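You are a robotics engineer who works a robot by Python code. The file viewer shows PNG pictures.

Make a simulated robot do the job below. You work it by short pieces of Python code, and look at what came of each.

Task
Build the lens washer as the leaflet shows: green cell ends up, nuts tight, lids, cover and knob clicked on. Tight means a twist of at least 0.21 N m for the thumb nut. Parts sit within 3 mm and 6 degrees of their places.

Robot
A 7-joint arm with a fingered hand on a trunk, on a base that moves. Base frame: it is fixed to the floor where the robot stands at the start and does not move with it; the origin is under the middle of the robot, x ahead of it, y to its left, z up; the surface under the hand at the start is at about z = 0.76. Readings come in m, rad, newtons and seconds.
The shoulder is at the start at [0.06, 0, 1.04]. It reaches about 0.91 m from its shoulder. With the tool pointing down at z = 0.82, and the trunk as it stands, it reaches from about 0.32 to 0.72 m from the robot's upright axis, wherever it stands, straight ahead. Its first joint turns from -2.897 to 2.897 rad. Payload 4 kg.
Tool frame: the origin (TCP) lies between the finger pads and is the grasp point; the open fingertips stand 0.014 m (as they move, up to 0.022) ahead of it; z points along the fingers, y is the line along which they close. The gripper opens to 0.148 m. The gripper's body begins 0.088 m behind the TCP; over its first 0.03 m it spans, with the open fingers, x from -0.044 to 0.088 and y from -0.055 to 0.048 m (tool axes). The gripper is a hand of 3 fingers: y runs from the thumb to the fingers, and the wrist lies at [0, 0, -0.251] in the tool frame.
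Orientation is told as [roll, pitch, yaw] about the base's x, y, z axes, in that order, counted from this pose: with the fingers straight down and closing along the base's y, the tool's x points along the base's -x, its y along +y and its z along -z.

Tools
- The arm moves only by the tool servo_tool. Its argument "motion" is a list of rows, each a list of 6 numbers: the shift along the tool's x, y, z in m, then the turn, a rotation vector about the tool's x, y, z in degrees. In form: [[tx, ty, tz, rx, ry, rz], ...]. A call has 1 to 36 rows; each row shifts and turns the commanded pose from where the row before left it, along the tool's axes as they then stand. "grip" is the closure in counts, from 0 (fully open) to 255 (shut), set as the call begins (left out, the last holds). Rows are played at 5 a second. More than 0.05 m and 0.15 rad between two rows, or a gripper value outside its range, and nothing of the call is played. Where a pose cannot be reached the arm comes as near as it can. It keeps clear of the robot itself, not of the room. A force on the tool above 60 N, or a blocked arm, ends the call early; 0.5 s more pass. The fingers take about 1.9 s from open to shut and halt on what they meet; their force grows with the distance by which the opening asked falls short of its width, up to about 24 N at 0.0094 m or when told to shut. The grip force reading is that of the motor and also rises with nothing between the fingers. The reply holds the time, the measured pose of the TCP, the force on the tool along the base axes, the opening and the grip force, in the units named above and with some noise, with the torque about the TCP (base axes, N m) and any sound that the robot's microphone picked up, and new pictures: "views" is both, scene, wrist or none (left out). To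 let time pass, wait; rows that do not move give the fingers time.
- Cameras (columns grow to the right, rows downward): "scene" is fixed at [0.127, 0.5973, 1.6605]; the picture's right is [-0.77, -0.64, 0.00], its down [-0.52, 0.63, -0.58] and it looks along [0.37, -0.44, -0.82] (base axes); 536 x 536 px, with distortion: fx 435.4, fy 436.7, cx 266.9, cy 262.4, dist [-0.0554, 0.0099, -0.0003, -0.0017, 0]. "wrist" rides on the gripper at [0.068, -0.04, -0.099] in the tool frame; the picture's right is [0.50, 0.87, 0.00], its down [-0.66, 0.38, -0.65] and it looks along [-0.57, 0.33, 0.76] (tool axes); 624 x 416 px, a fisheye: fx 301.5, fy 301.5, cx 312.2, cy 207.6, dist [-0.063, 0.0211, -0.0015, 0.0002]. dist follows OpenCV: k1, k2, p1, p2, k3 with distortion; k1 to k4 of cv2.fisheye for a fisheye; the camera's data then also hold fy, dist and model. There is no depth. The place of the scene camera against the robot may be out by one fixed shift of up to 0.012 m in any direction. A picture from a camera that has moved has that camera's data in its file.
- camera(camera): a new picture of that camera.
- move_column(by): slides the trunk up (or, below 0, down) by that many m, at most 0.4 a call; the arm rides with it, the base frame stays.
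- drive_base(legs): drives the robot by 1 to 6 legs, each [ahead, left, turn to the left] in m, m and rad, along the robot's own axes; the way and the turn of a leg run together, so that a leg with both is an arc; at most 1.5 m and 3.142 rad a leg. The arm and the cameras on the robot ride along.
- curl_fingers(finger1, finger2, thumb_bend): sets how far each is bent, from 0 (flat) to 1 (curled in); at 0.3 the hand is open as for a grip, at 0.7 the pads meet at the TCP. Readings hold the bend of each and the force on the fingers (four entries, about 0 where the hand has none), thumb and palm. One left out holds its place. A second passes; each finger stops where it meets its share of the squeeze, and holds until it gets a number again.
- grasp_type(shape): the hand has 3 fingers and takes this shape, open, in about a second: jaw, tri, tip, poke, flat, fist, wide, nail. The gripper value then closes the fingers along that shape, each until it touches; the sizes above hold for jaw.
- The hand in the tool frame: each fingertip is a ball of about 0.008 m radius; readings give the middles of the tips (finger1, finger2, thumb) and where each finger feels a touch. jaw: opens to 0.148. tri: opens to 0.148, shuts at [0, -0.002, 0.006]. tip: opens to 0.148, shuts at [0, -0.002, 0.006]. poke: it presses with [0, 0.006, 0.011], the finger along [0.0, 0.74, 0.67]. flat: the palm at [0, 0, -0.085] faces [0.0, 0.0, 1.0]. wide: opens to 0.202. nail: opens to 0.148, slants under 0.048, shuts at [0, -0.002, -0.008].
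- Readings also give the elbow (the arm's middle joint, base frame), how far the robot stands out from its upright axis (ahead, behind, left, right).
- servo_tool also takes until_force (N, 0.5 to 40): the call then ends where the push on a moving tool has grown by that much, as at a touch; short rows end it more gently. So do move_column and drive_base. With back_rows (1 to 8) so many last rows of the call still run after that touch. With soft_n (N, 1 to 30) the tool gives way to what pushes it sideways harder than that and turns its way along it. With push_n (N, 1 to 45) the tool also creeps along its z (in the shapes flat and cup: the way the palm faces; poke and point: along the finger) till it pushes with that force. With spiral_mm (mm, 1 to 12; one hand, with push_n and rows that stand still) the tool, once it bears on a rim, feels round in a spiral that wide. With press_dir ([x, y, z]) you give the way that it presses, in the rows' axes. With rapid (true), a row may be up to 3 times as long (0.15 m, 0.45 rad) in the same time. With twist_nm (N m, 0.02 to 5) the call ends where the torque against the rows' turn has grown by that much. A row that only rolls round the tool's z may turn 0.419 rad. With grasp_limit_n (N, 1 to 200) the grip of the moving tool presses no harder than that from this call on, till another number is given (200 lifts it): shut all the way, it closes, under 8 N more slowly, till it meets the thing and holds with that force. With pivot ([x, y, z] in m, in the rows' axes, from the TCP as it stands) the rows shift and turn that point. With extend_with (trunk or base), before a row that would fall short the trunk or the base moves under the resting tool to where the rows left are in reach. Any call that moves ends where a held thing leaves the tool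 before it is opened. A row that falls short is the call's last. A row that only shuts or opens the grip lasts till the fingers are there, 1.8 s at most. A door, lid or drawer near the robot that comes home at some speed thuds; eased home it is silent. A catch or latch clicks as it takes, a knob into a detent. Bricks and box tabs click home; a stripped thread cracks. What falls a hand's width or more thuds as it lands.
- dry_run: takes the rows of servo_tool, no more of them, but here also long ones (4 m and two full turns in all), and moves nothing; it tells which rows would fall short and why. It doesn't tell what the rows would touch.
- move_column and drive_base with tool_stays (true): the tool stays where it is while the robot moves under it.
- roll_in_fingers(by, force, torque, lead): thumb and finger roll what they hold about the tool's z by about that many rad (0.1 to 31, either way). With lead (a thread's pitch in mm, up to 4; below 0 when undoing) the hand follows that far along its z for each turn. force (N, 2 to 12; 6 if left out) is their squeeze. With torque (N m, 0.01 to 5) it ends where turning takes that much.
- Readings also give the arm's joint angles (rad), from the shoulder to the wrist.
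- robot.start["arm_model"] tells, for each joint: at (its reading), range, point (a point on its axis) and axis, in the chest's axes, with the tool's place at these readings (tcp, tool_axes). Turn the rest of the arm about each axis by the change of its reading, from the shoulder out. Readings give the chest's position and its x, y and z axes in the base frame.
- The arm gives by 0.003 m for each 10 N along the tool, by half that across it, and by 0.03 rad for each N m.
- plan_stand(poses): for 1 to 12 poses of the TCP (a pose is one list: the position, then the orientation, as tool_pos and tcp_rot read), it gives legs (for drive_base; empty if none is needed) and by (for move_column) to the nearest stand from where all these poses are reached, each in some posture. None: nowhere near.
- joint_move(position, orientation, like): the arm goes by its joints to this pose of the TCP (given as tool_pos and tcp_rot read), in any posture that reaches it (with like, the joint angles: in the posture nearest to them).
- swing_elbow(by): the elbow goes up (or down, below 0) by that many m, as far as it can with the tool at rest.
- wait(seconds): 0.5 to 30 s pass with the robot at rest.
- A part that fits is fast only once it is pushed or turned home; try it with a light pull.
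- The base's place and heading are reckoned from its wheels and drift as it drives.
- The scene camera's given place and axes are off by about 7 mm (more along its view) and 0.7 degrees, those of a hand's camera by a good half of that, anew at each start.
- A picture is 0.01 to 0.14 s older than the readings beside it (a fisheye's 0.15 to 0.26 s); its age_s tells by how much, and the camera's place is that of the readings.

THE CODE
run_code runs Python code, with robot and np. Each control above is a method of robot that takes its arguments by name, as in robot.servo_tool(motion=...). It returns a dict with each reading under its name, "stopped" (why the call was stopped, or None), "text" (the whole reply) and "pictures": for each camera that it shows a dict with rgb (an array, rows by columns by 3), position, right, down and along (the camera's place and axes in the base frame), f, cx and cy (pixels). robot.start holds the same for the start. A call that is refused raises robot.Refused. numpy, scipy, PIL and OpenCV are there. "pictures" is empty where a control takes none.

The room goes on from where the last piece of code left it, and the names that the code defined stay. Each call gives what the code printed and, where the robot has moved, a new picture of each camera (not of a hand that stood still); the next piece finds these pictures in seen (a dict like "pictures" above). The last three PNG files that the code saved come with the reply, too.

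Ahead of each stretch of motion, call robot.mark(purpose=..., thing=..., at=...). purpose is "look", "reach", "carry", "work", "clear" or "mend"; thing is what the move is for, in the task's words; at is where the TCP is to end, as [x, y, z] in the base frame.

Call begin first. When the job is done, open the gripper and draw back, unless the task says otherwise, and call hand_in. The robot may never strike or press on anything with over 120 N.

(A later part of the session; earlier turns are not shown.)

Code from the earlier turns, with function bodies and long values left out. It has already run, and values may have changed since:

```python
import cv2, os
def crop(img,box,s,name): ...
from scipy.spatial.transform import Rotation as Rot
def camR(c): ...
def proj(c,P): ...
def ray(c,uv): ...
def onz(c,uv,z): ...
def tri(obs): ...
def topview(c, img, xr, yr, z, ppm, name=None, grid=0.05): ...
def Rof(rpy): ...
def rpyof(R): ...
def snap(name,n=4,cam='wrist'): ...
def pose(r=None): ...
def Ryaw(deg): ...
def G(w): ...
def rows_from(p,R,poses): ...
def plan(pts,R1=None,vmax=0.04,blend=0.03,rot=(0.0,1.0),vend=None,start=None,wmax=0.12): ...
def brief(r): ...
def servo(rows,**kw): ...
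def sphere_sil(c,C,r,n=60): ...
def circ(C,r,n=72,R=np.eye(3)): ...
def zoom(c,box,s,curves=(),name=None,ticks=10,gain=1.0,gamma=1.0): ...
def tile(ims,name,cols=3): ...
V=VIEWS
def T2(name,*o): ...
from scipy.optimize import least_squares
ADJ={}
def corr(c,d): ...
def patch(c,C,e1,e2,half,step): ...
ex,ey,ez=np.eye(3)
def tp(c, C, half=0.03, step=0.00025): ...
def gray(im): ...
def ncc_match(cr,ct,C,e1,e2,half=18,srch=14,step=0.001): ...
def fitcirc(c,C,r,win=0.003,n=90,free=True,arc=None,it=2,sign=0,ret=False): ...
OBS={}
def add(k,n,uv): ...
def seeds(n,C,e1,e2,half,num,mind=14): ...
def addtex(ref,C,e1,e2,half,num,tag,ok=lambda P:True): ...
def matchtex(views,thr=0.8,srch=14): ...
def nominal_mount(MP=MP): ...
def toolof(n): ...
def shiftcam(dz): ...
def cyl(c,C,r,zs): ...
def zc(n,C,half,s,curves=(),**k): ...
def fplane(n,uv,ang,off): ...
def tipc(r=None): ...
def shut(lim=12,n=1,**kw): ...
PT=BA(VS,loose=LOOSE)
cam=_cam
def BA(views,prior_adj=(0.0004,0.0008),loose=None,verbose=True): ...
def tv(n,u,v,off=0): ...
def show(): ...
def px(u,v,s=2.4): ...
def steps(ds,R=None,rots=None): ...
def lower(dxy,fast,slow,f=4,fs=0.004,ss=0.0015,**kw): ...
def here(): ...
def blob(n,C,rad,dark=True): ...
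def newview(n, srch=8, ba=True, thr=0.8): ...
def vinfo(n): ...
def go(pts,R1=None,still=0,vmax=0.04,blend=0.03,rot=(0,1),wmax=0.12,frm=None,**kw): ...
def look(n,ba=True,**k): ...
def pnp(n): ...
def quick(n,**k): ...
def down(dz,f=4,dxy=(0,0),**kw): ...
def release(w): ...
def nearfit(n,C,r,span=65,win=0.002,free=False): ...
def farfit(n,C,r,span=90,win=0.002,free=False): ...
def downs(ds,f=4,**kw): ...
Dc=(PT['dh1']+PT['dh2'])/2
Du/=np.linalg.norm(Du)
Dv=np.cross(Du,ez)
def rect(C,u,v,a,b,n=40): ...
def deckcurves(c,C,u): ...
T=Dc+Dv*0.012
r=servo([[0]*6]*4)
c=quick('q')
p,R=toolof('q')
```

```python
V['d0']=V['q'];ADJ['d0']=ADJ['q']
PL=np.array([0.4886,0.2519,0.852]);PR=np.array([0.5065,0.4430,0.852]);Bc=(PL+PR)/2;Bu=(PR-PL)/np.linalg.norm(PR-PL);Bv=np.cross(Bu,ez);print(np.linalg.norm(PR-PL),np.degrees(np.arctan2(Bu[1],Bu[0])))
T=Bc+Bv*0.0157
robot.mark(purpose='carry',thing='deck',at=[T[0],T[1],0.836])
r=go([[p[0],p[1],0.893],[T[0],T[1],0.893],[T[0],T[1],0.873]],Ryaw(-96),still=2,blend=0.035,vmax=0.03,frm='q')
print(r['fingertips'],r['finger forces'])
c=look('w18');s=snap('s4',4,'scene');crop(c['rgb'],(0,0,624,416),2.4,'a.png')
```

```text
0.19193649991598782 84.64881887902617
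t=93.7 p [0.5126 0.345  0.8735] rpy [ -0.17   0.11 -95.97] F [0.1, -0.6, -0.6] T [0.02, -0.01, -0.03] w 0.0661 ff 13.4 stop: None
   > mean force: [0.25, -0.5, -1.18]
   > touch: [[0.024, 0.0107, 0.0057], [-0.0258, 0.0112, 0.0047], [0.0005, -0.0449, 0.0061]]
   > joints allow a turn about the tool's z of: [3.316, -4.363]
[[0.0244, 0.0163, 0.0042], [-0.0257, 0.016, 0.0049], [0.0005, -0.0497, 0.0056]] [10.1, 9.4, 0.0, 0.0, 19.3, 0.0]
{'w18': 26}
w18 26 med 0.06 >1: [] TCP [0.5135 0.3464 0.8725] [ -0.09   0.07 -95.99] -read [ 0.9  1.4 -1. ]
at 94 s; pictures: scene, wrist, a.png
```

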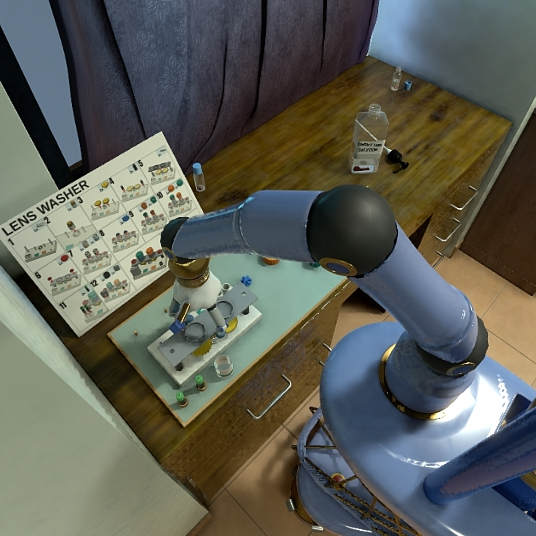

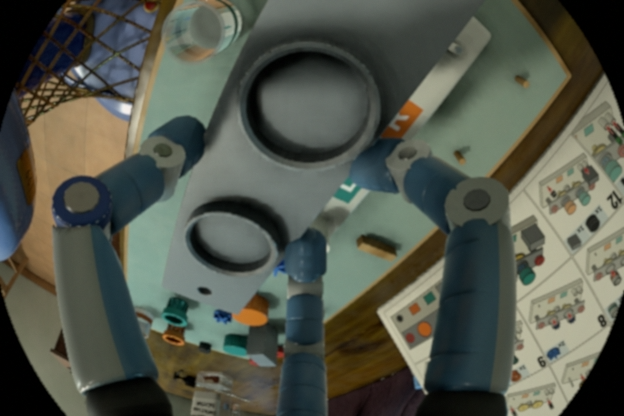

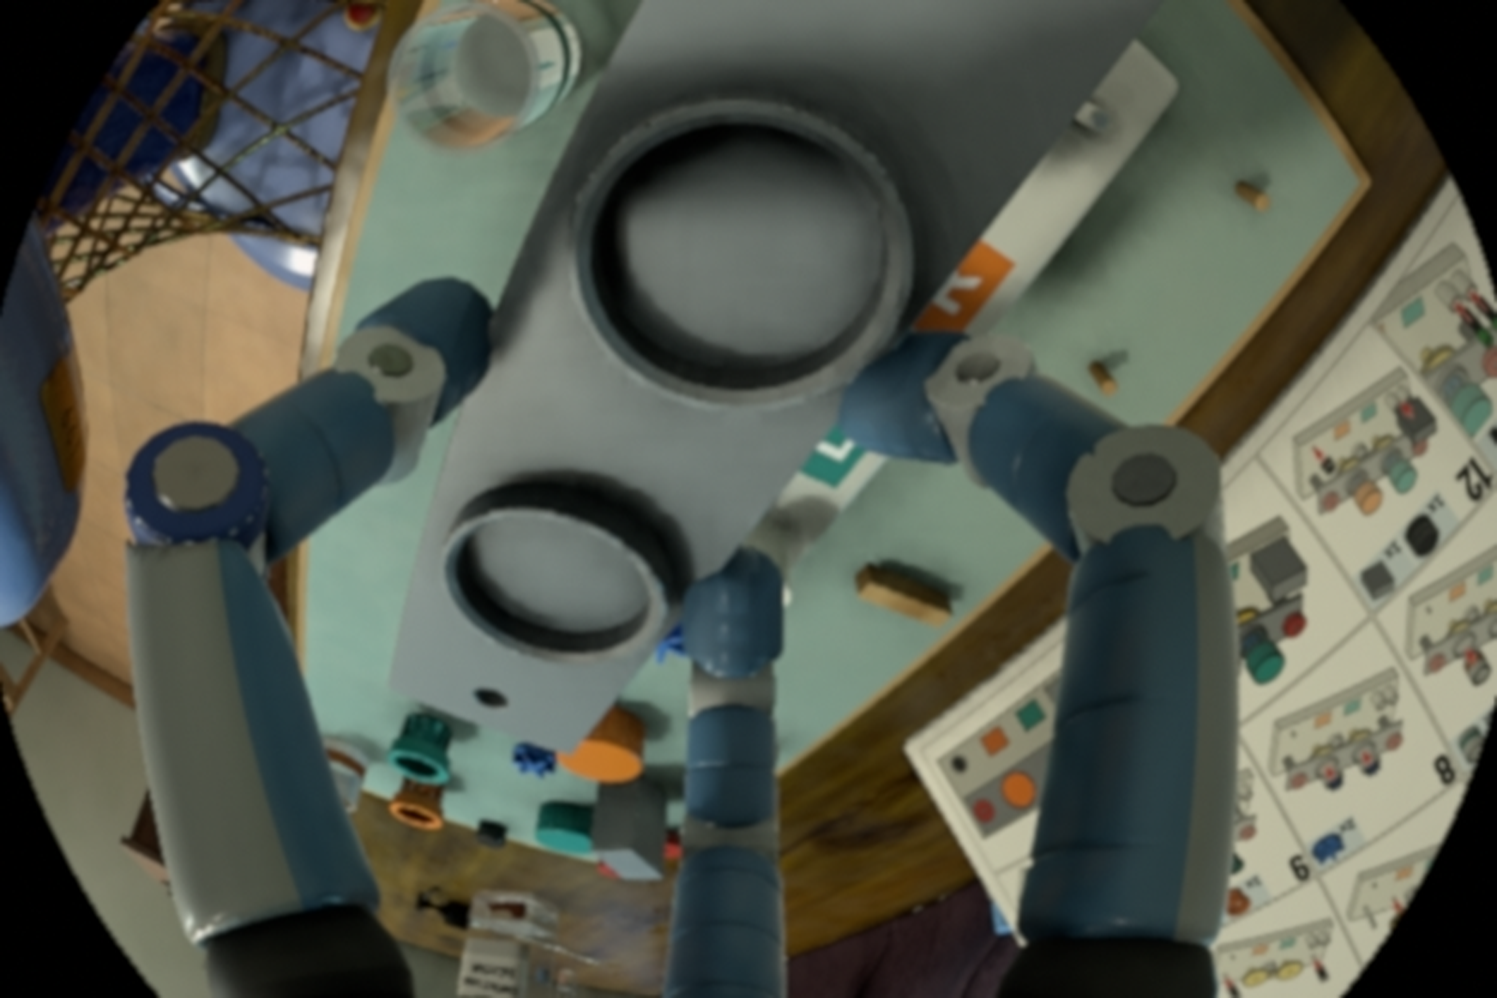

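```python
def edge_search(c,P,Tn,win,sign=0,blur=0.0):
    u=proj(c,P);t=proj(c,P+Tn*0.0005)-u;t/=np.linalg.norm(t,axis=1,keepdims=True);nr=np.c_[-t[:,1],t[:,0]]
    s=np.arange(-win,win+.01,0.25);im=c['rgb'].astype(np.float32);acc=0
    for o in(-1,0,1):
        q=(u[:,None]+s[None,:,None]*nr[:,None]+o*t[:,None]).astype(np.float32);acc=acc+cv2.remap(im,q[...,0],q[...,1],cv2.INTER_CUBIC)/3
    acc=cv2.GaussianBlur(acc,(7,1),1.2);g=np.linalg.norm(np.gradient(acc,axis=1),axis=2)*4
    j=g[:,1:-1].argmax(1)+1;I=np.arange(len(P));den=g[I,j-1]-2*g[I,j]+g[I,j+1]
    ok=(j>1)&(j<len(s)-2)&(den<0)&(g[I,j]>3)&(u[:,0]>5)&(u[:,1]>5)&(u[:,0]<c['rgb'].shape[1]-5)&(u[:,1]<c['rgb'].shape[0]-5)
    d=s[j]-0.25*(g[I,j+1]-g[I,j-1])/2/np.where(den<0,den,-1)
    return u+d[:,None]*nr,nr,ok
def deckmodel(q):
    hw,hl,ro,ri,rh,ru=q;P=[];T=[]
    t=np.linspace(-1,1,70)[:,None]
    for s in(-1,1): P.append(t*hl*ex+s*hw*ey);T.append(np.tile(ex,(70,1)))
    t=np.linspace(-0.9,0.9,20)[:,None]
    for s in(-1,1): P.append(s*hl*ex+t*hw*ey);T.append(np.tile(ey,(20,1)))
    a=np.linspace(0,2*np.pi,50,endpoint=False);E=np.c_[np.cos(a),np.sin(a),0*a];Tn=np.c_[-np.sin(a),np.cos(a),0*a]
    for s in(-1,1):
        for r in(ro,ri): P.append(s*ru*ex+r*E+rh*ez);T.append(Tn)
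    return np.concatenate(P),np.concatenate(T)
def deckfit(ns,x0,q,holes,freeq=False,fixpose=False,wins=(5,3,2)):
    x=np.r_[x0,q]
    Rx=lambda x:Rot.from_euler('xyz',x[3:6]).as_matrix()
    for w in wins:
        P,Tn=deckmodel(x[6:]);E=[edge_search(cam(n),x[:3]+P@Rx(x).T,Tn@Rx(x).T,w) for n in ns]
        def f(y):
            Pw=y[:3]+deckmodel(y[6:])[0]@Rx(y).T;res=[]
            for n,(u,nr,ok) in zip(ns,E): res.append((((proj(cam(n),Pw)-u)*nr).sum(1))[ok]/0.4)
            for n,s,uv in holes: res+=[(proj(cam(n),y[:3]+Rx(y)@[s*0.096,0,0])[0]-uv)/0.4]*4
            res.append((y[6:]-q)/(0.003 if freeq else 1e-6));res.append((y[:6]-x0)/(1e-6 if fixpose else 0.05));return np.concatenate(res)
        o=least_squares(f,x,loss='cauchy',x_scale=0.001);x=o.x
    print('pos',x[:3],'rot',np.degrees(x[3:6]).round(2),'dims',(x[6:]*1000).round(2),'inl',(abs(o.fun)<1).sum(),len(o.fun))
    return x
def dcur(c,x):
    Rm=Rot.from_euler('xyz',x[3:6]).as_matrix();return [proj(c,x[:3]+deckmodel(x[6:])[0]@Rm.T)]+[(proj(c,circ(x[:3]+Rm@[s*0.096,0,0],0.0046,24,Rm)),3) for s in(-1,1)]
q0=np.array([0.0285,0.1125,0.0222,0.019,0.008,0.037])
x0=np.r_[Dc,0,0,np.radians(84.51)]
hs=[(n,-1,OBS['dh1'][n]) for n in('w17','w2','w6')]+[(n,1,OBS['dh2'][n]) for n in('w9','w6','w7')]
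xa=deckfit(['w17','w9','w14','w2'],x0,q0,hs,freeq=True)
xb=deckfit(['w17'],x0,xa[6:],hs[:1])
p,R=toolof('w18');x1=np.r_[p-Bv*0.0157+[0,0,-0.002],0,0,np.radians(84.6)]
hl=blob('w18',onz(cam('w18'),(490/2.4,697/2.4),x1[2])[0],0.0046)
xc=deckfit(['w18'],x1,xa[6:],[('w18',-1,hl)],wins=(7,4,2))
ADJ['s4']=ADJ['s0']
a=zoom(cam('w18'),(140,0,500,330),3,dcur(cam('w18'),xc),ticks=20);b=zoom(cam('s4'),(150,275,270,375),8,dcur(cam('s4'),xc)[1:])
tile([a],'a.png',1);tile([b],'b.png',1)
Rm=Rot.from_euler('xyz',xc[3:6]).as_matrix();print([(xc[:3]+Rm@[s*0.096,0,0]-Pp)*1000 for s,Pp in((-1,PL),(1,PR))])
```

```text
pos [0.6263 0.1754 0.787 ] rot [-1.27 -0.02 84.52] dims [ 27.67 112.87  20.21  20.21   5.35  37.02] inl 744 1347
pos [0.6263 0.1751 0.7863] rot [-2.72  0.29 84.38] dims [ 27.67 112.87  20.21  20.21   5.35  37.02] inl 210 354
pos [0.4961 0.3478 0.8711] rot [-2.51 -0.66 84.37] dims [ 27.67 112.87  20.21  20.21   5.35  37.02] inl 227 352
[array([-1.8653,  0.3854, 17.9665]), array([-0.9421,  0.3476, 20.1871])]
at 94 s; pictures: a.png, b.png
```

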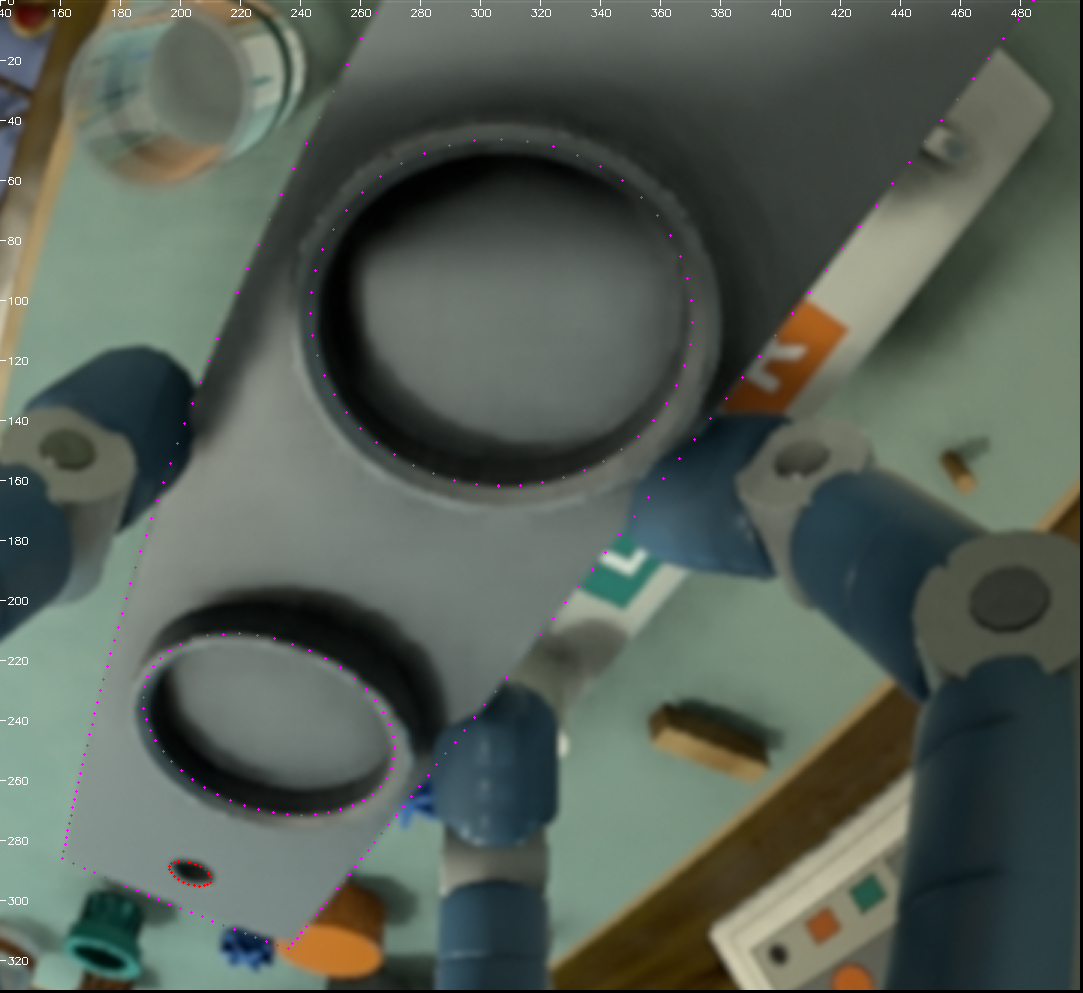

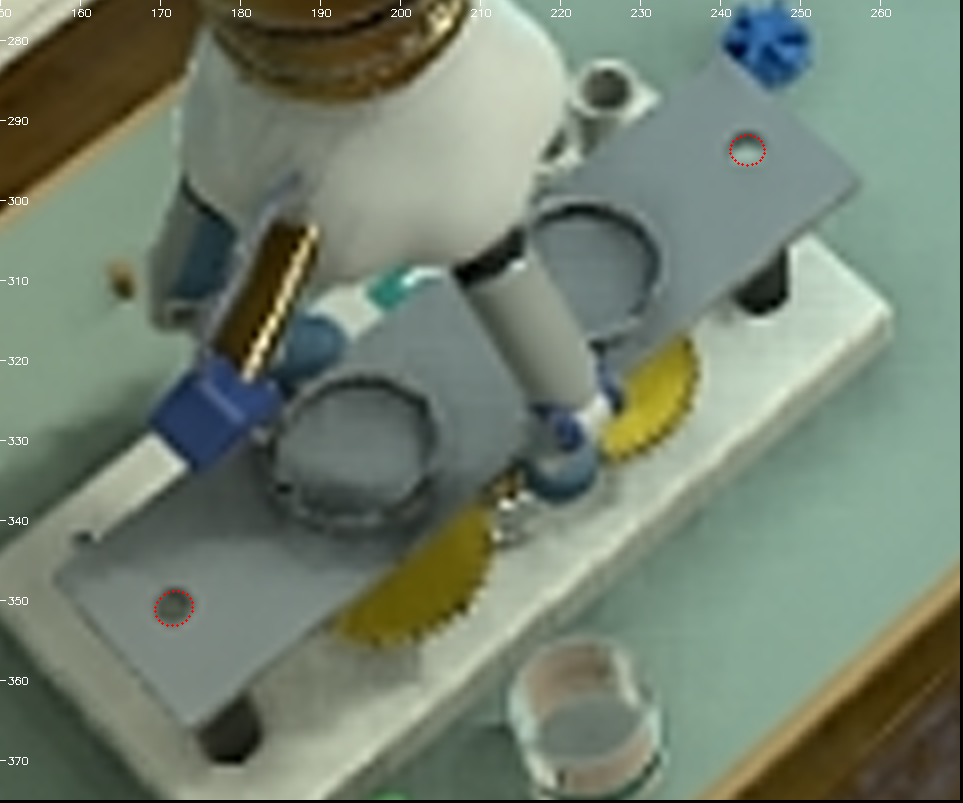

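```python
def deckmodel(q):
    hw,hl=q[:2];P=[];T=[]
    t=np.linspace(-1,1,110)[:,None]
    for s in(-1,1): P.append(t*hl*ex+s*hw*ey);T.append(np.tile(ex,(110,1)))
    t=np.linspace(-0.9,0.9,20)[:,None]
    for s in(-1,1): P.append(s*hl*ex+t*hw*ey);T.append(np.tile(ey,(20,1)))
    return np.concatenate(P),np.concatenate(T)
qq=np.array([0.028,0.1125])
xa=deckfit(['w17'],x0,qq,hs,freeq=True,fixpose=True)
xb=deckfit(['w17'],x0,xa[6:],hs[:1])
xc=deckfit(['w18'],x1,xa[6:],[('w18',-1,hl)],wins=(7,4,2))
def holes(x):
    Rm=Rot.from_euler('xyz',x[3:6]).as_matrix();return [x[:3]+Rm@[s*0.096,0,0] for s in(-1,1)]
print([(h-Pp)*1000 for h,Pp in zip(holes(xc),(PL,PR))])
xd=deckfit(['w18'],xc[:6],xa[6:],[('w18',-1,hl),('s4',-1,(243.3,293.7)),('s4',1,(171.5,350.8))],wins=(3,2))
print([(h-Pp)*1000 for h,Pp in zip(holes(xd),(PL,PR))])
print([proj(cam('s4'),h) for h in holes(xd)])
tile([zc('s4',h,7,30,[proj(cam('s4'),circ(h,0.0046,24))],ticks=2) for h in holes(xd)]+[zc('s0',PT[k],7,30,[proj(cam('s0'),circ(PT[k],r,24))],ticks=2) for k,r in(('dh1',.0046),('dh2',.0046),('postL',.0036),('postR',.0036))],'a.png',3)
```

```text
pos [0.6264 0.1751 0.7866] rot [-0.   -0.   84.51] dims [ 27.78 113.3 ] inl 195 259
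pos [0.6264 0.1748 0.787 ] rot [ 0.54 -0.29 84.5 ] dims [ 27.78 113.3 ] inl 170 222
pos [0.4965 0.3492 0.8711] rot [-1.1  -0.61 84.37] dims [ 27.78 113.3 ] inl 165 213
[array([-1.5293,  1.7648, 18.1062]), array([-0.5988,  1.7283, 20.1492])]
pos [0.4964 0.3484 0.871 ] rot [-1.32 -0.73 84.39] dims [ 27.78 113.3 ] inl 173 235
[array([-1.5944,  0.9366, 17.7427]), array([-0.7176,  0.9004, 20.2025])]
[array([[243.1478, 293.8775]]), array([[171.4351, 351.1138]])]
at 94 s; pictures: a.png
```

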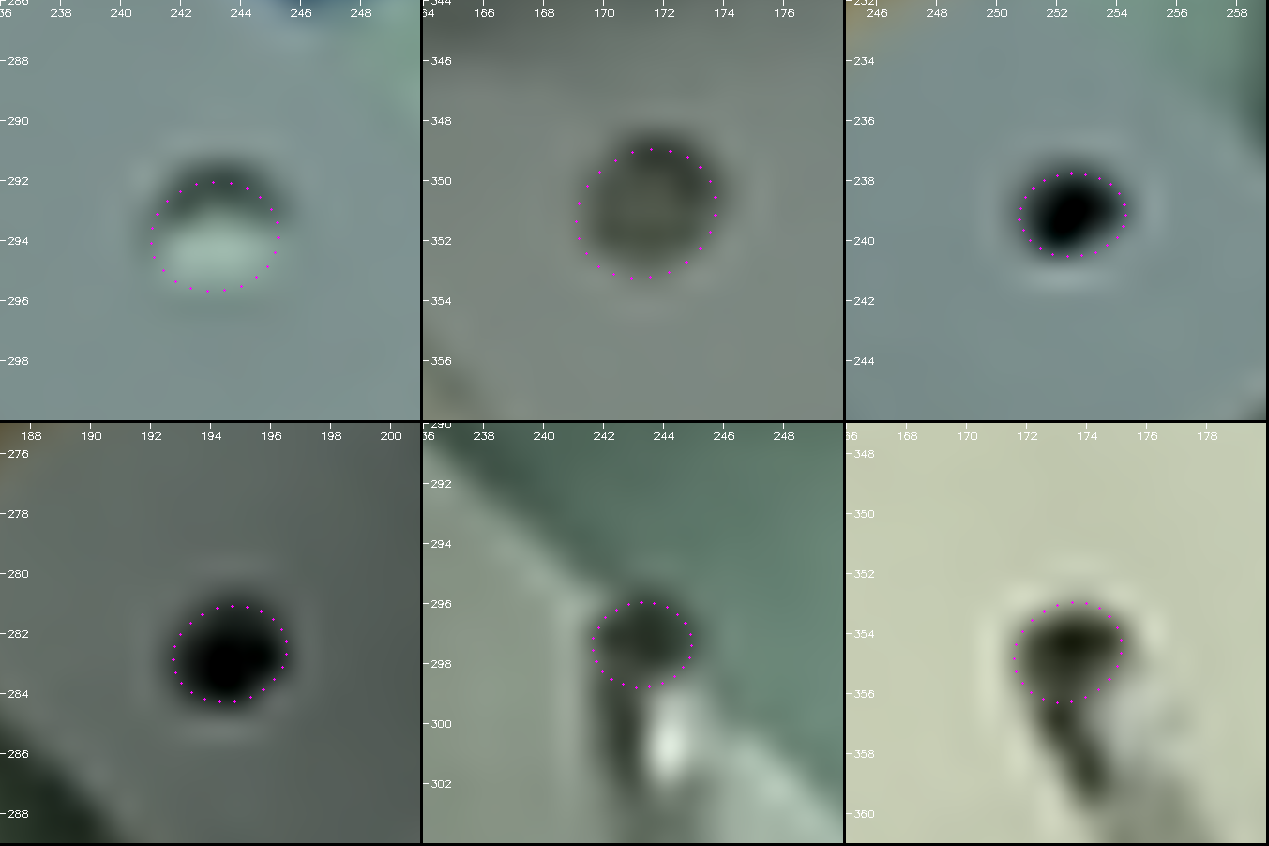

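```python
p,R=toolof('w18');xe=xd.copy();xe[:3]+=[0.0002,-0.0003,0.0003]
Hd=[R.T@(h-p) for h in holes(xe)];Xd=(R.T@(xe[:3]-p),R.T@Rot.from_euler('xyz',xe[3:6]).as_matrix())
R1=Rot.from_euler('z',0.26,degrees=True).as_matrix()@R;T=Bc-R1@Xd[0];T[2]=p[2]-0.009
r=go([[T[0],T[1],p[2]-0.003],T],R1,still=2,vmax=0.005,frm='w18')
c=quick('q');p,R=toolof('q');print([(p+R@h-Pp)*1000 for h,Pp in zip(Hd,(PL,PR))])
s=snap('s5',4,'scene');ADJ['s5']=ADJ['s0']
tile([zc('s5',p+R@h,7,30,[proj(cam('s5'),circ(p+R@h,0.0046,24)),proj(cam('s5'),circ(Pp,0.0036,24))],ticks=2) for h,Pp in zip(Hd,(PL,PR))],'a.png',2)
```

```text
t=94.5 p [0.5127 0.3448 0.8641] rpy [ -0.23   0.   -95.97] F [-0.6, -0.5, -1.0] T [-0.02, -0.05, -0.01] w 0.0661 ff 13.9 stop: None
   > mean force: [-0.37, 0.12, -0.65]
   > touch: [[0.0237, 0.0111, 0.0059], [-0.0263, 0.0112, 0.0054], [0.0008, -0.0446, 0.0056]]
   > joints allow a turn about the tool's z of: [3.316, -4.363]
{'q': 27}
q 27 med 0.09 >1: [] TCP [0.5139 0.3456 0.8641] [ -0.07   0.05 -95.99] -read [1.2 0.8 0. ]
[array([-1.0631, -0.1034,  9.6598]), array([-0.1608, -0.1416, 12.0779])]
at 95 s; pictures: scene, wrist, a.png
```

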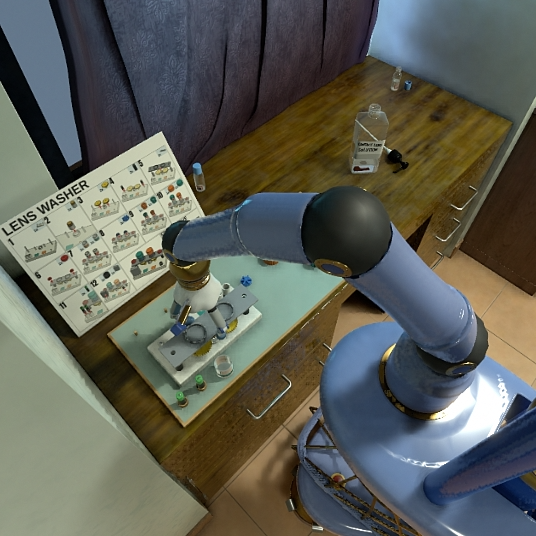

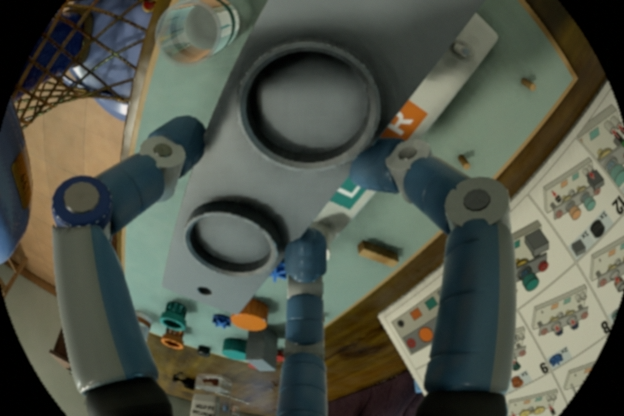

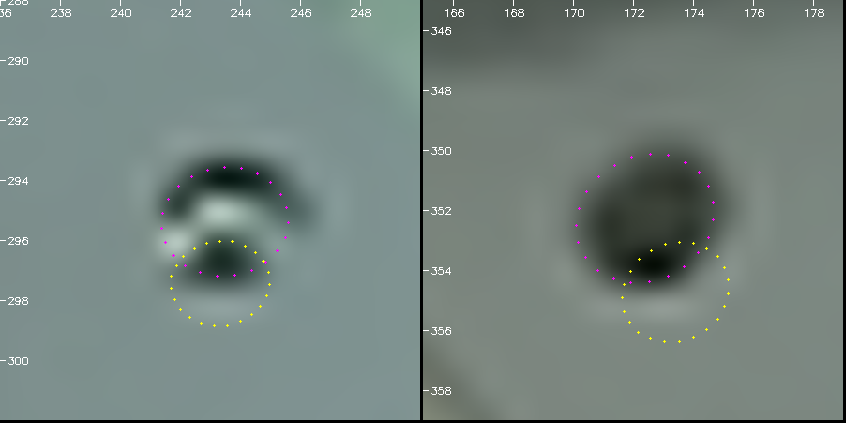

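```python
rows=steps([[0.0007,0.0001,-0.002]]+[[0,0,-0.0015]]*7+[[0,0,-0.003]]*4+[[0,0,-0.0015]]*5);rows[0][5]=-0.15
r=servo(rows,until_force=4);print(r['fingertips'],r['finger forces'])
c=quick('q');p,R=toolof('q');print([(p+R@h-Pp)*1000 for h,Pp in zip(Hd,(PL,PR))])
s=snap('s5',4,'scene');ADJ['s5']=ADJ['s0']
zoom(cam('s5'),(150,275,270,375),8,name='a.png');
```

```text
t=98.2 p [0.5134 0.3444 0.8383] rpy [ -0.11  -0.06 -95.45] F [-0.3, -0.5, 0.0] T [-0.05, 0.03, -0.01] w 0.0632 ff 13.6 stop: stopped in row 16: the force on the tool changed by as much as was asked; the commanded pose now lies on the row's line, as far along as the tool got
   > touch: [[0.0203, 0.0118, 0.0044], [-0.0213, 0.0118, 0.0034], [0.0002, -0.0441, 0.0059]]
   > joints allow a turn about the tool's z of: [3.316, -4.363]
   > stopped in row 16: the force on the tool changed by as much as was asked; the commanded pose now lies on the row's line, as far along as the tool got
[[0.0198, 0.017, 0.0037], [-0.0201, 0.0187, 0.0029], [-0.0004, -0.0494, 0.0065]] [7.7, 7.1, 0.0, 0.0, 15.8, 0.1]
{'q': 19}
q 19 med 0.09 >1: [] TCP [0.5139 0.3453 0.8384] [ -0.18  -0.01 -95.52] -read [0.5 0.9 0.1]
[array([ -0.3103,  -0.6728, -15.9311]), array([ -0.986 ,  -0.5595, -13.7332])]
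at 98 s; pictures: scene, wrist, a.png
```

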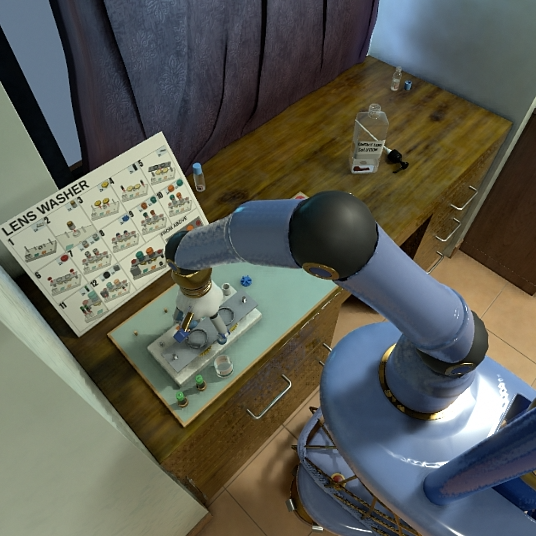

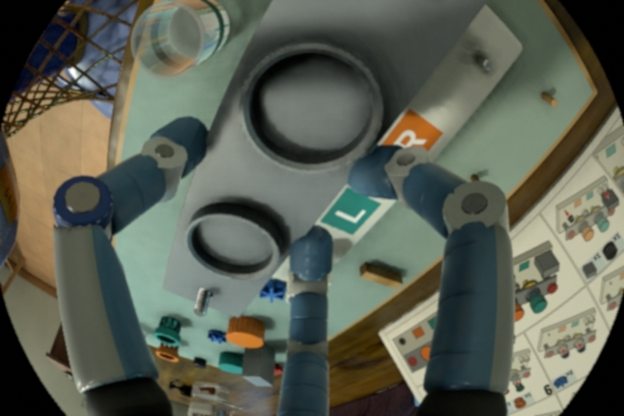

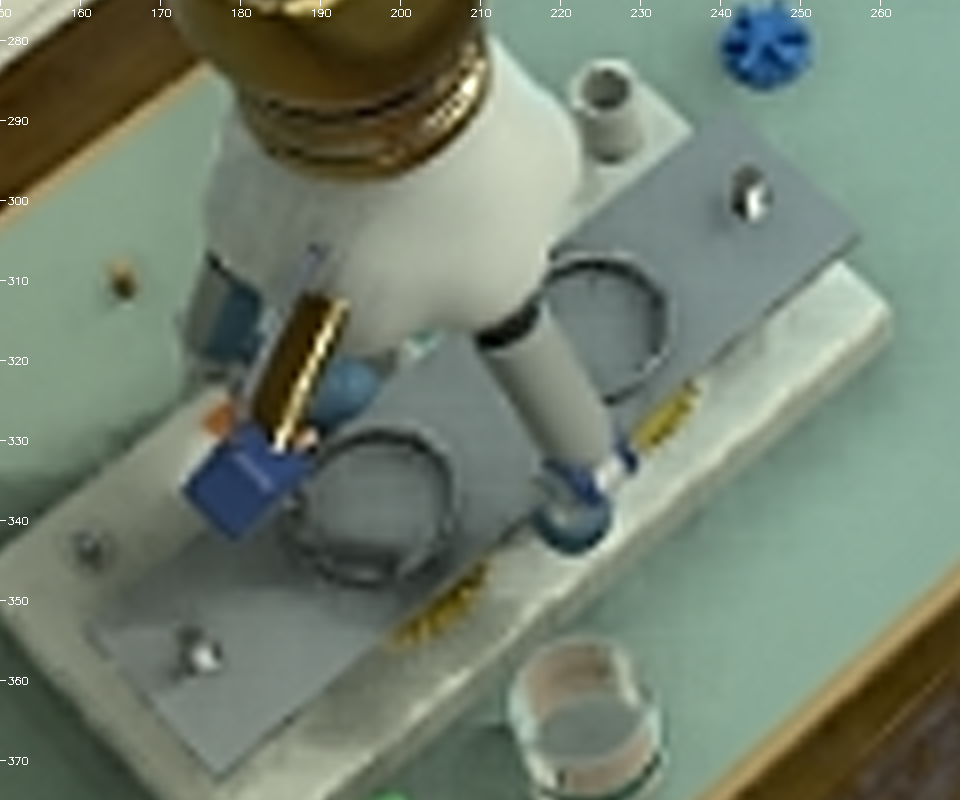

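```python
r=servo([[0]*6]*4,push_n=5);print(r['fingertips'],r['finger forces'])
c=quick('q');p,R=toolof('q');print([(p+R@h-Pp)*1000 for h,Pp in zip(Hd,(PL,PR))])
ims=[]
for k,ns in(('nut1',('w0','w2','w17','s0')),('nut2',('w0','w3','w5','s0'))):
    P=PT[k]
    for n in ns:
        h={'w3':30,'w5':30,'s0':10}.get(n,20)
        ims.append(zc(n,P-[0,0,0.007],h,180/h,cyl(cam(n),P,0.014,[P[2],0.7705])+cyl(cam(n),P,0.0035,[P[2]]),gamma=0.8))
tile(ims,'a.png',4)
```

```text
t=99.2 p [0.5131 0.345  0.837 ] rpy [ -0.23  -0.06 -95.34] F [-0.4, -0.8, 3.7] T [0.02, 0.09, 0.06] w 0.0634 ff 13.5 stop: None
   > mean force: [-0.36, 0.05, 3.04]
   > touch: [[0.0199, 0.0125, 0.0038], [-0.0211, 0.0117, 0.0038], [0.0003, -0.0439, 0.0062]]
   > joints allow a turn about the tool's z of: [3.316, -4.363]
[[0.0195, 0.0176, 0.0033], [-0.0214, 0.017, 0.0033], [-0.0004, -0.0494, 0.0065]] [9.3, 9.3, 0.0, 0.0, 18.5, 0.1]
{'q': 19}
q 19 med 0.10 >1: [] TCP [0.5139 0.3457 0.8377] [ -0.25   0.03 -95.44] -read [0.8 0.7 0.7]
[array([ -0.1374,  -0.2489, -16.7198]), array([ -1.0732,  -0.1142, -14.3703])]
at 99 s; pictures: scene, wrist, a.png
```

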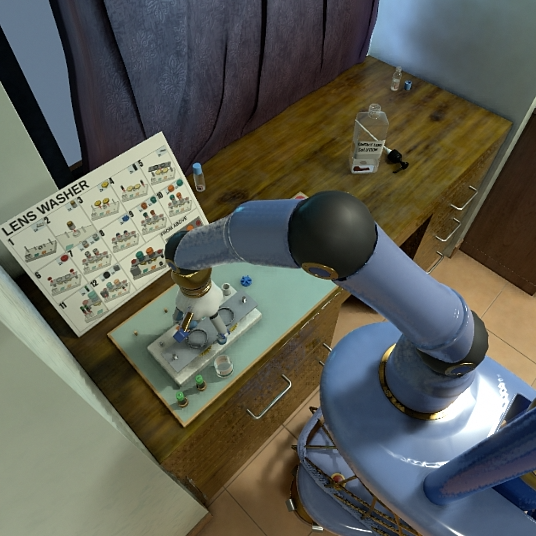

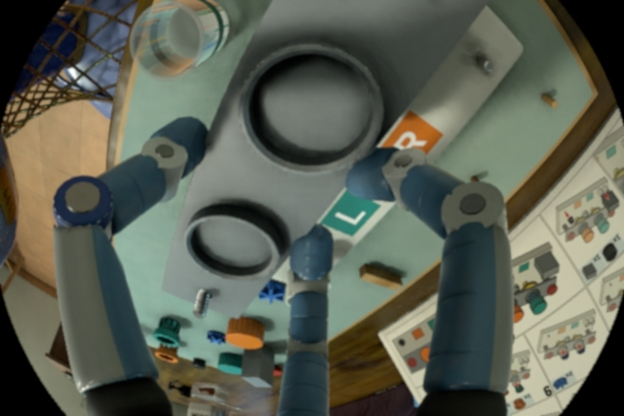

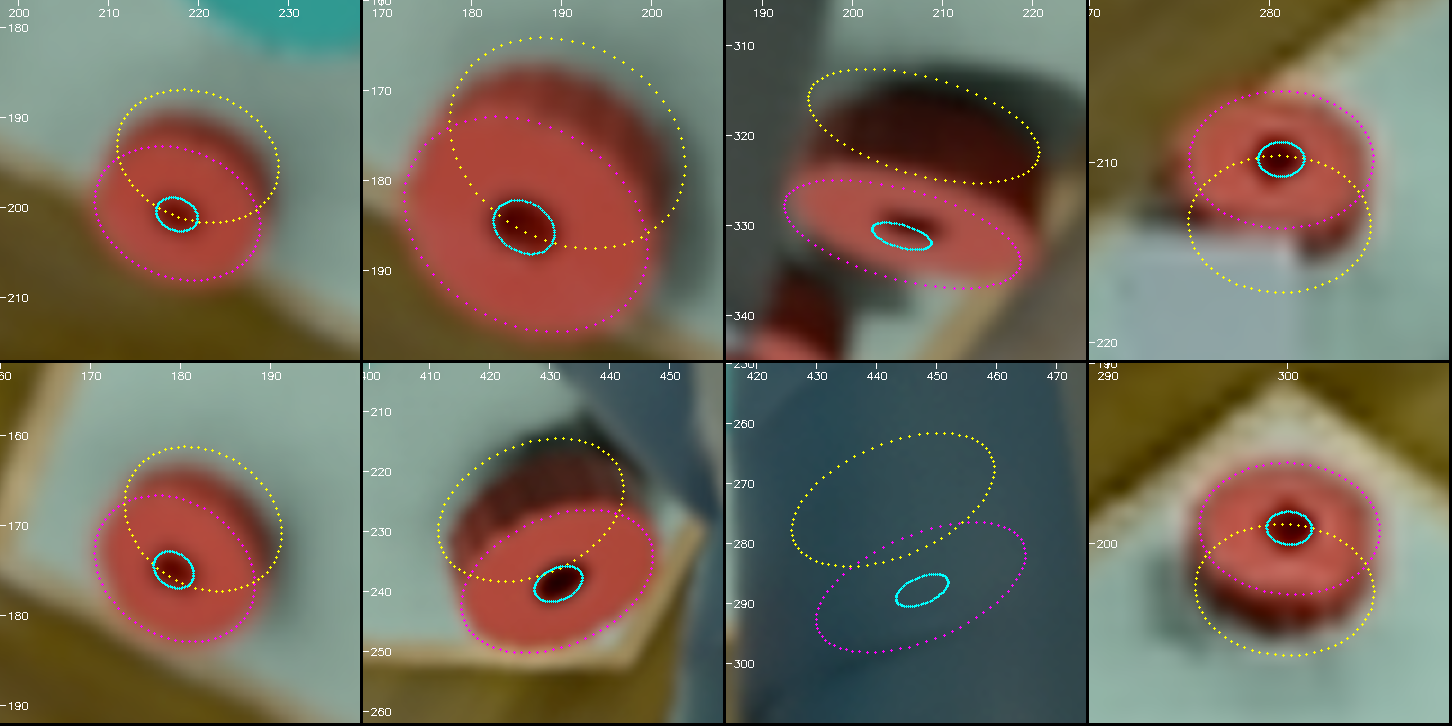

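```python
V['w19']=V['q'];ADJ['w19']=ADJ['q']
for n,L in (('w5',[((373,160),30),((440,208),30),((241,179),-90),((155,205),-90)]),('w9',[((439,137),30),((503,195),30),((174,154),-90),((90,195),-90)])):
    t=np.array(V[n]['read']['fingertips'])
    for uv,a in L: print(n,a,np.hypot(*t[0 if a==30 else 2][:2]).round(4),fplane(n,uv,a,0.011))
for k,uvs in {'cv1':[('w3',(1140/2.4,92/2.4)),('w5',(548,88))],'cv2':[('w3',(1229/2.4,303/2.4)),('w5',(563,190))]}.items(): pass
tile([zoom(cam('w3'),(380,10,530,170),5,gamma=0.7),zoom(cam('w2'),(210,140,320,240),7,gamma=0.7)],'a.png',2)
a=topview(cam('w2'),V['w2']['rgb'],(0.38,0.66),(-0.15,0.22),0.792,4000,grid=0.02,name='b.png')
```

```text
w5 30 0.0158 [ 0.0339 -0.0126]
w5 30 0.0158 [ 0.0465 -0.0429]
w5 -90 0.0145 [ 0.0267 -0.0177]
w5 -90 0.0145 [ 0.0465 -0.0416]
w9 30 0.0436 [ 0.0564 -0.0157]
w9 30 0.0436 [ 0.062  -0.0474]
w9 -90 0.0441 [ 0.0495 -0.0196]
w9 -90 0.0441 [ 0.0635 -0.0477]
at 99 s; pictures: a.png, b.png
```

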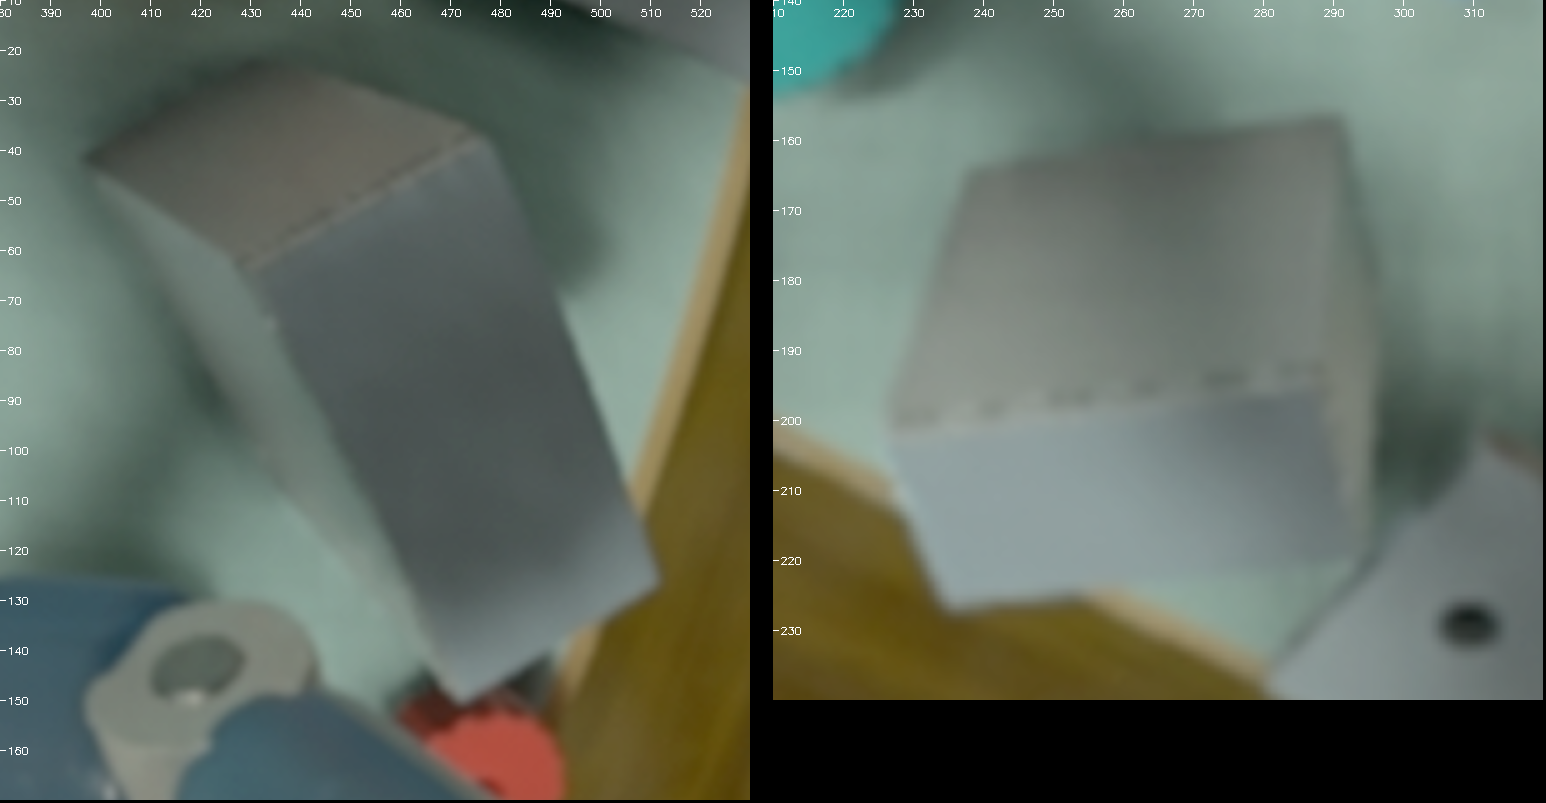

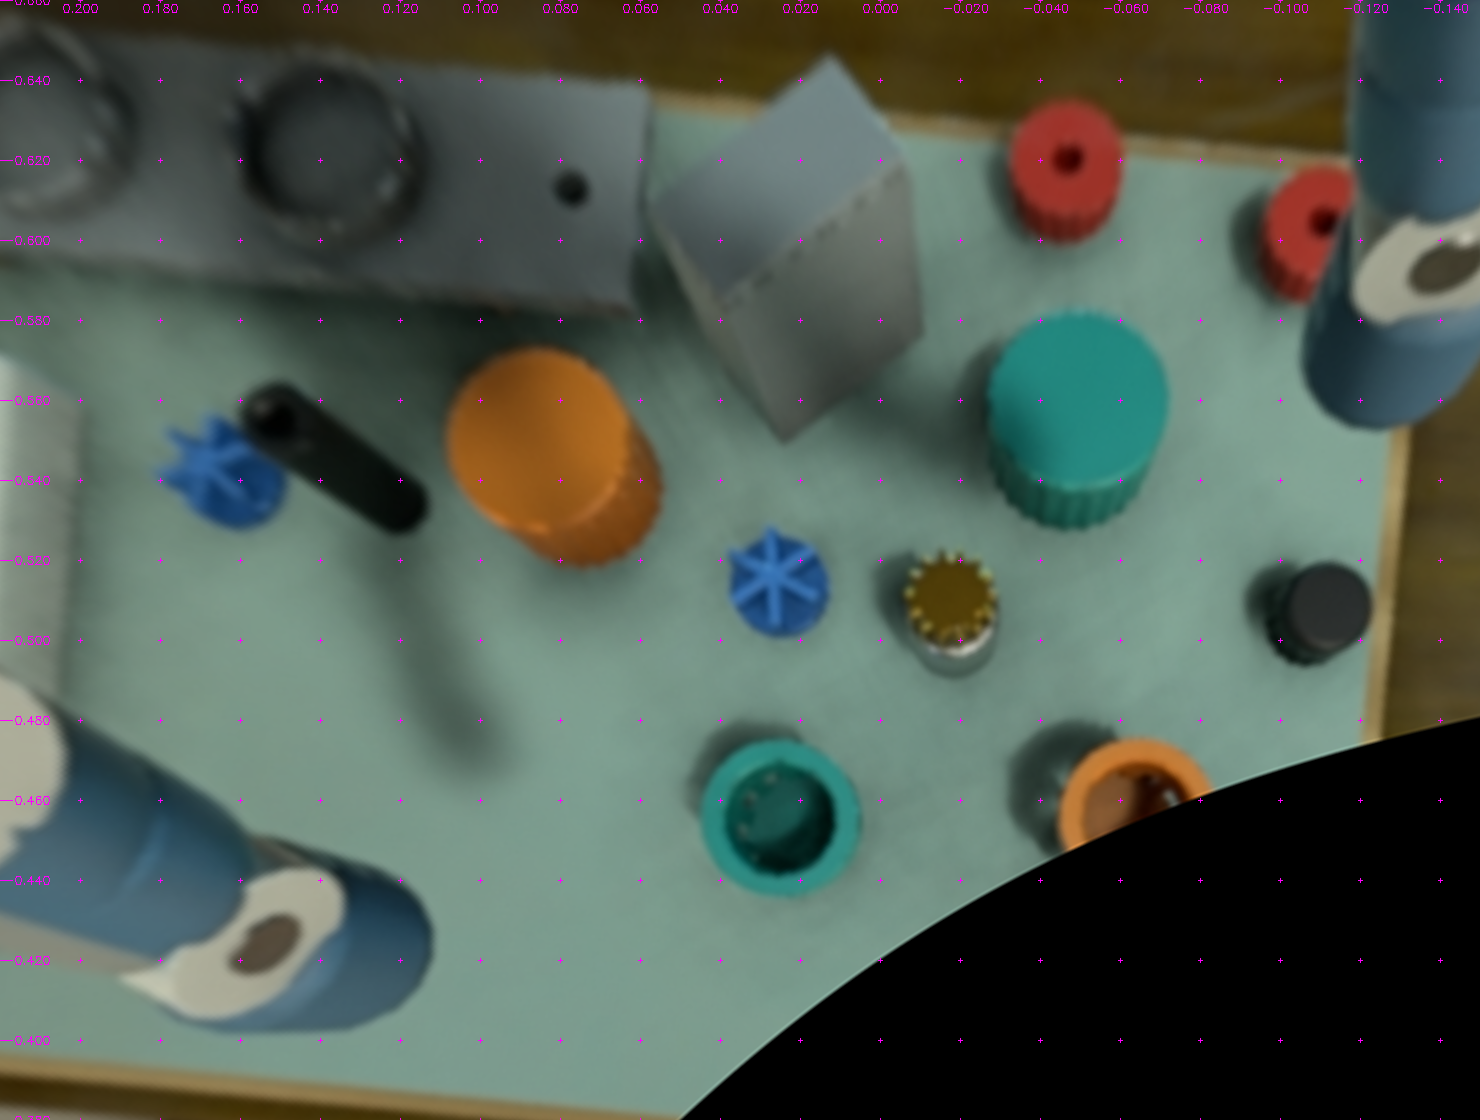

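```python
def T3(*o):
    p,e=tri([(cam(n),np.array(u,float)) for n,u in o]);return p,np.abs(e).max()
cv=[T3(('w3',(476.5,36.7)),('w2',(296,219.5))),T3(('w3',(427.5,63.5)),('w2',(288,194))),T3(('w3',(472.5,151)),('w2',(226.3,201.5))),T3(('w3',(512,126.5)),('w2',(235,227.5))),T3(('w3',(396.3,41.5)),('w2',(291,156.5)))]
for a in cv: print(a)
OB={'tlid':([0.559,-0.0495,0.792],0.023),'olid':([0.550,0.086,0.792],0.023),'knob':([0.508,-0.113,0.788],0.0105),'imp2':([0.546,0.178,0.779],0.013),'imp1':([0.5214,0.030,0.779],0.013),
'tcup':([0.432,0.385,0.81],0.02),'ocup':([0.395,-0.058,0.81],0.02),'cell1':([0.450,0.442,0.815],0.0075),'cell2':([0.455,0.492,0.815],0.0075),'tbask':([0.4546,0.0234,0.798],0.0195),'obask':([0.4548,-0.0631,0.798],0.0195)}
VW={'tlid':['w0','w2','w15','w14'],'olid':['w0','w1','w2','w15'],'knob':['w0','w1','w2','w14'],'imp2':['w1','w17','d0','w15'],'tcup':['w1','w11','w12','w13'],'ocup':['w0','w6','s0','w5'],'cell1':['w7','w11','w12','w13'],'cell2':['w7','w11','w12','w13']}
def showob(ks,name,ext=0.04):
    ims=[]
    for k in ks:
        C,r=OB[k];C=np.array(C)
        for n in VW[k]:
            c=cam(n);M=(C+[C[0],C[1],0.7705])/2;h=max(8,(r+0.018)*c['f']/np.linalg.norm(M-c['position']))
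            ims.append(zc(n,M,h,170/h,cyl(c,C,r,[C[2],0.7705]),gamma=0.8)[:340,:340])
    tile(ims,name,4)
showob(['tlid','olid','knob','imp2'],'a.png');showob(['tcup','ocup','cell1','cell2'],'b.png')
```

```text
(array([0.5805, 0.0464, 0.8245]), np.float64(1.0))
(array([0.5608, 0.0298, 0.8234]), np.float64(0.3))
(array([ 0.5916, -0.0091,  0.8241]), np.float64(1.4))
(array([0.6127, 0.0068, 0.8246]), np.float64(0.4))
(array([0.5621, 0.0299, 0.7688]), np.float64(0.1))
at 99 s; pictures: a.png, b.png
```

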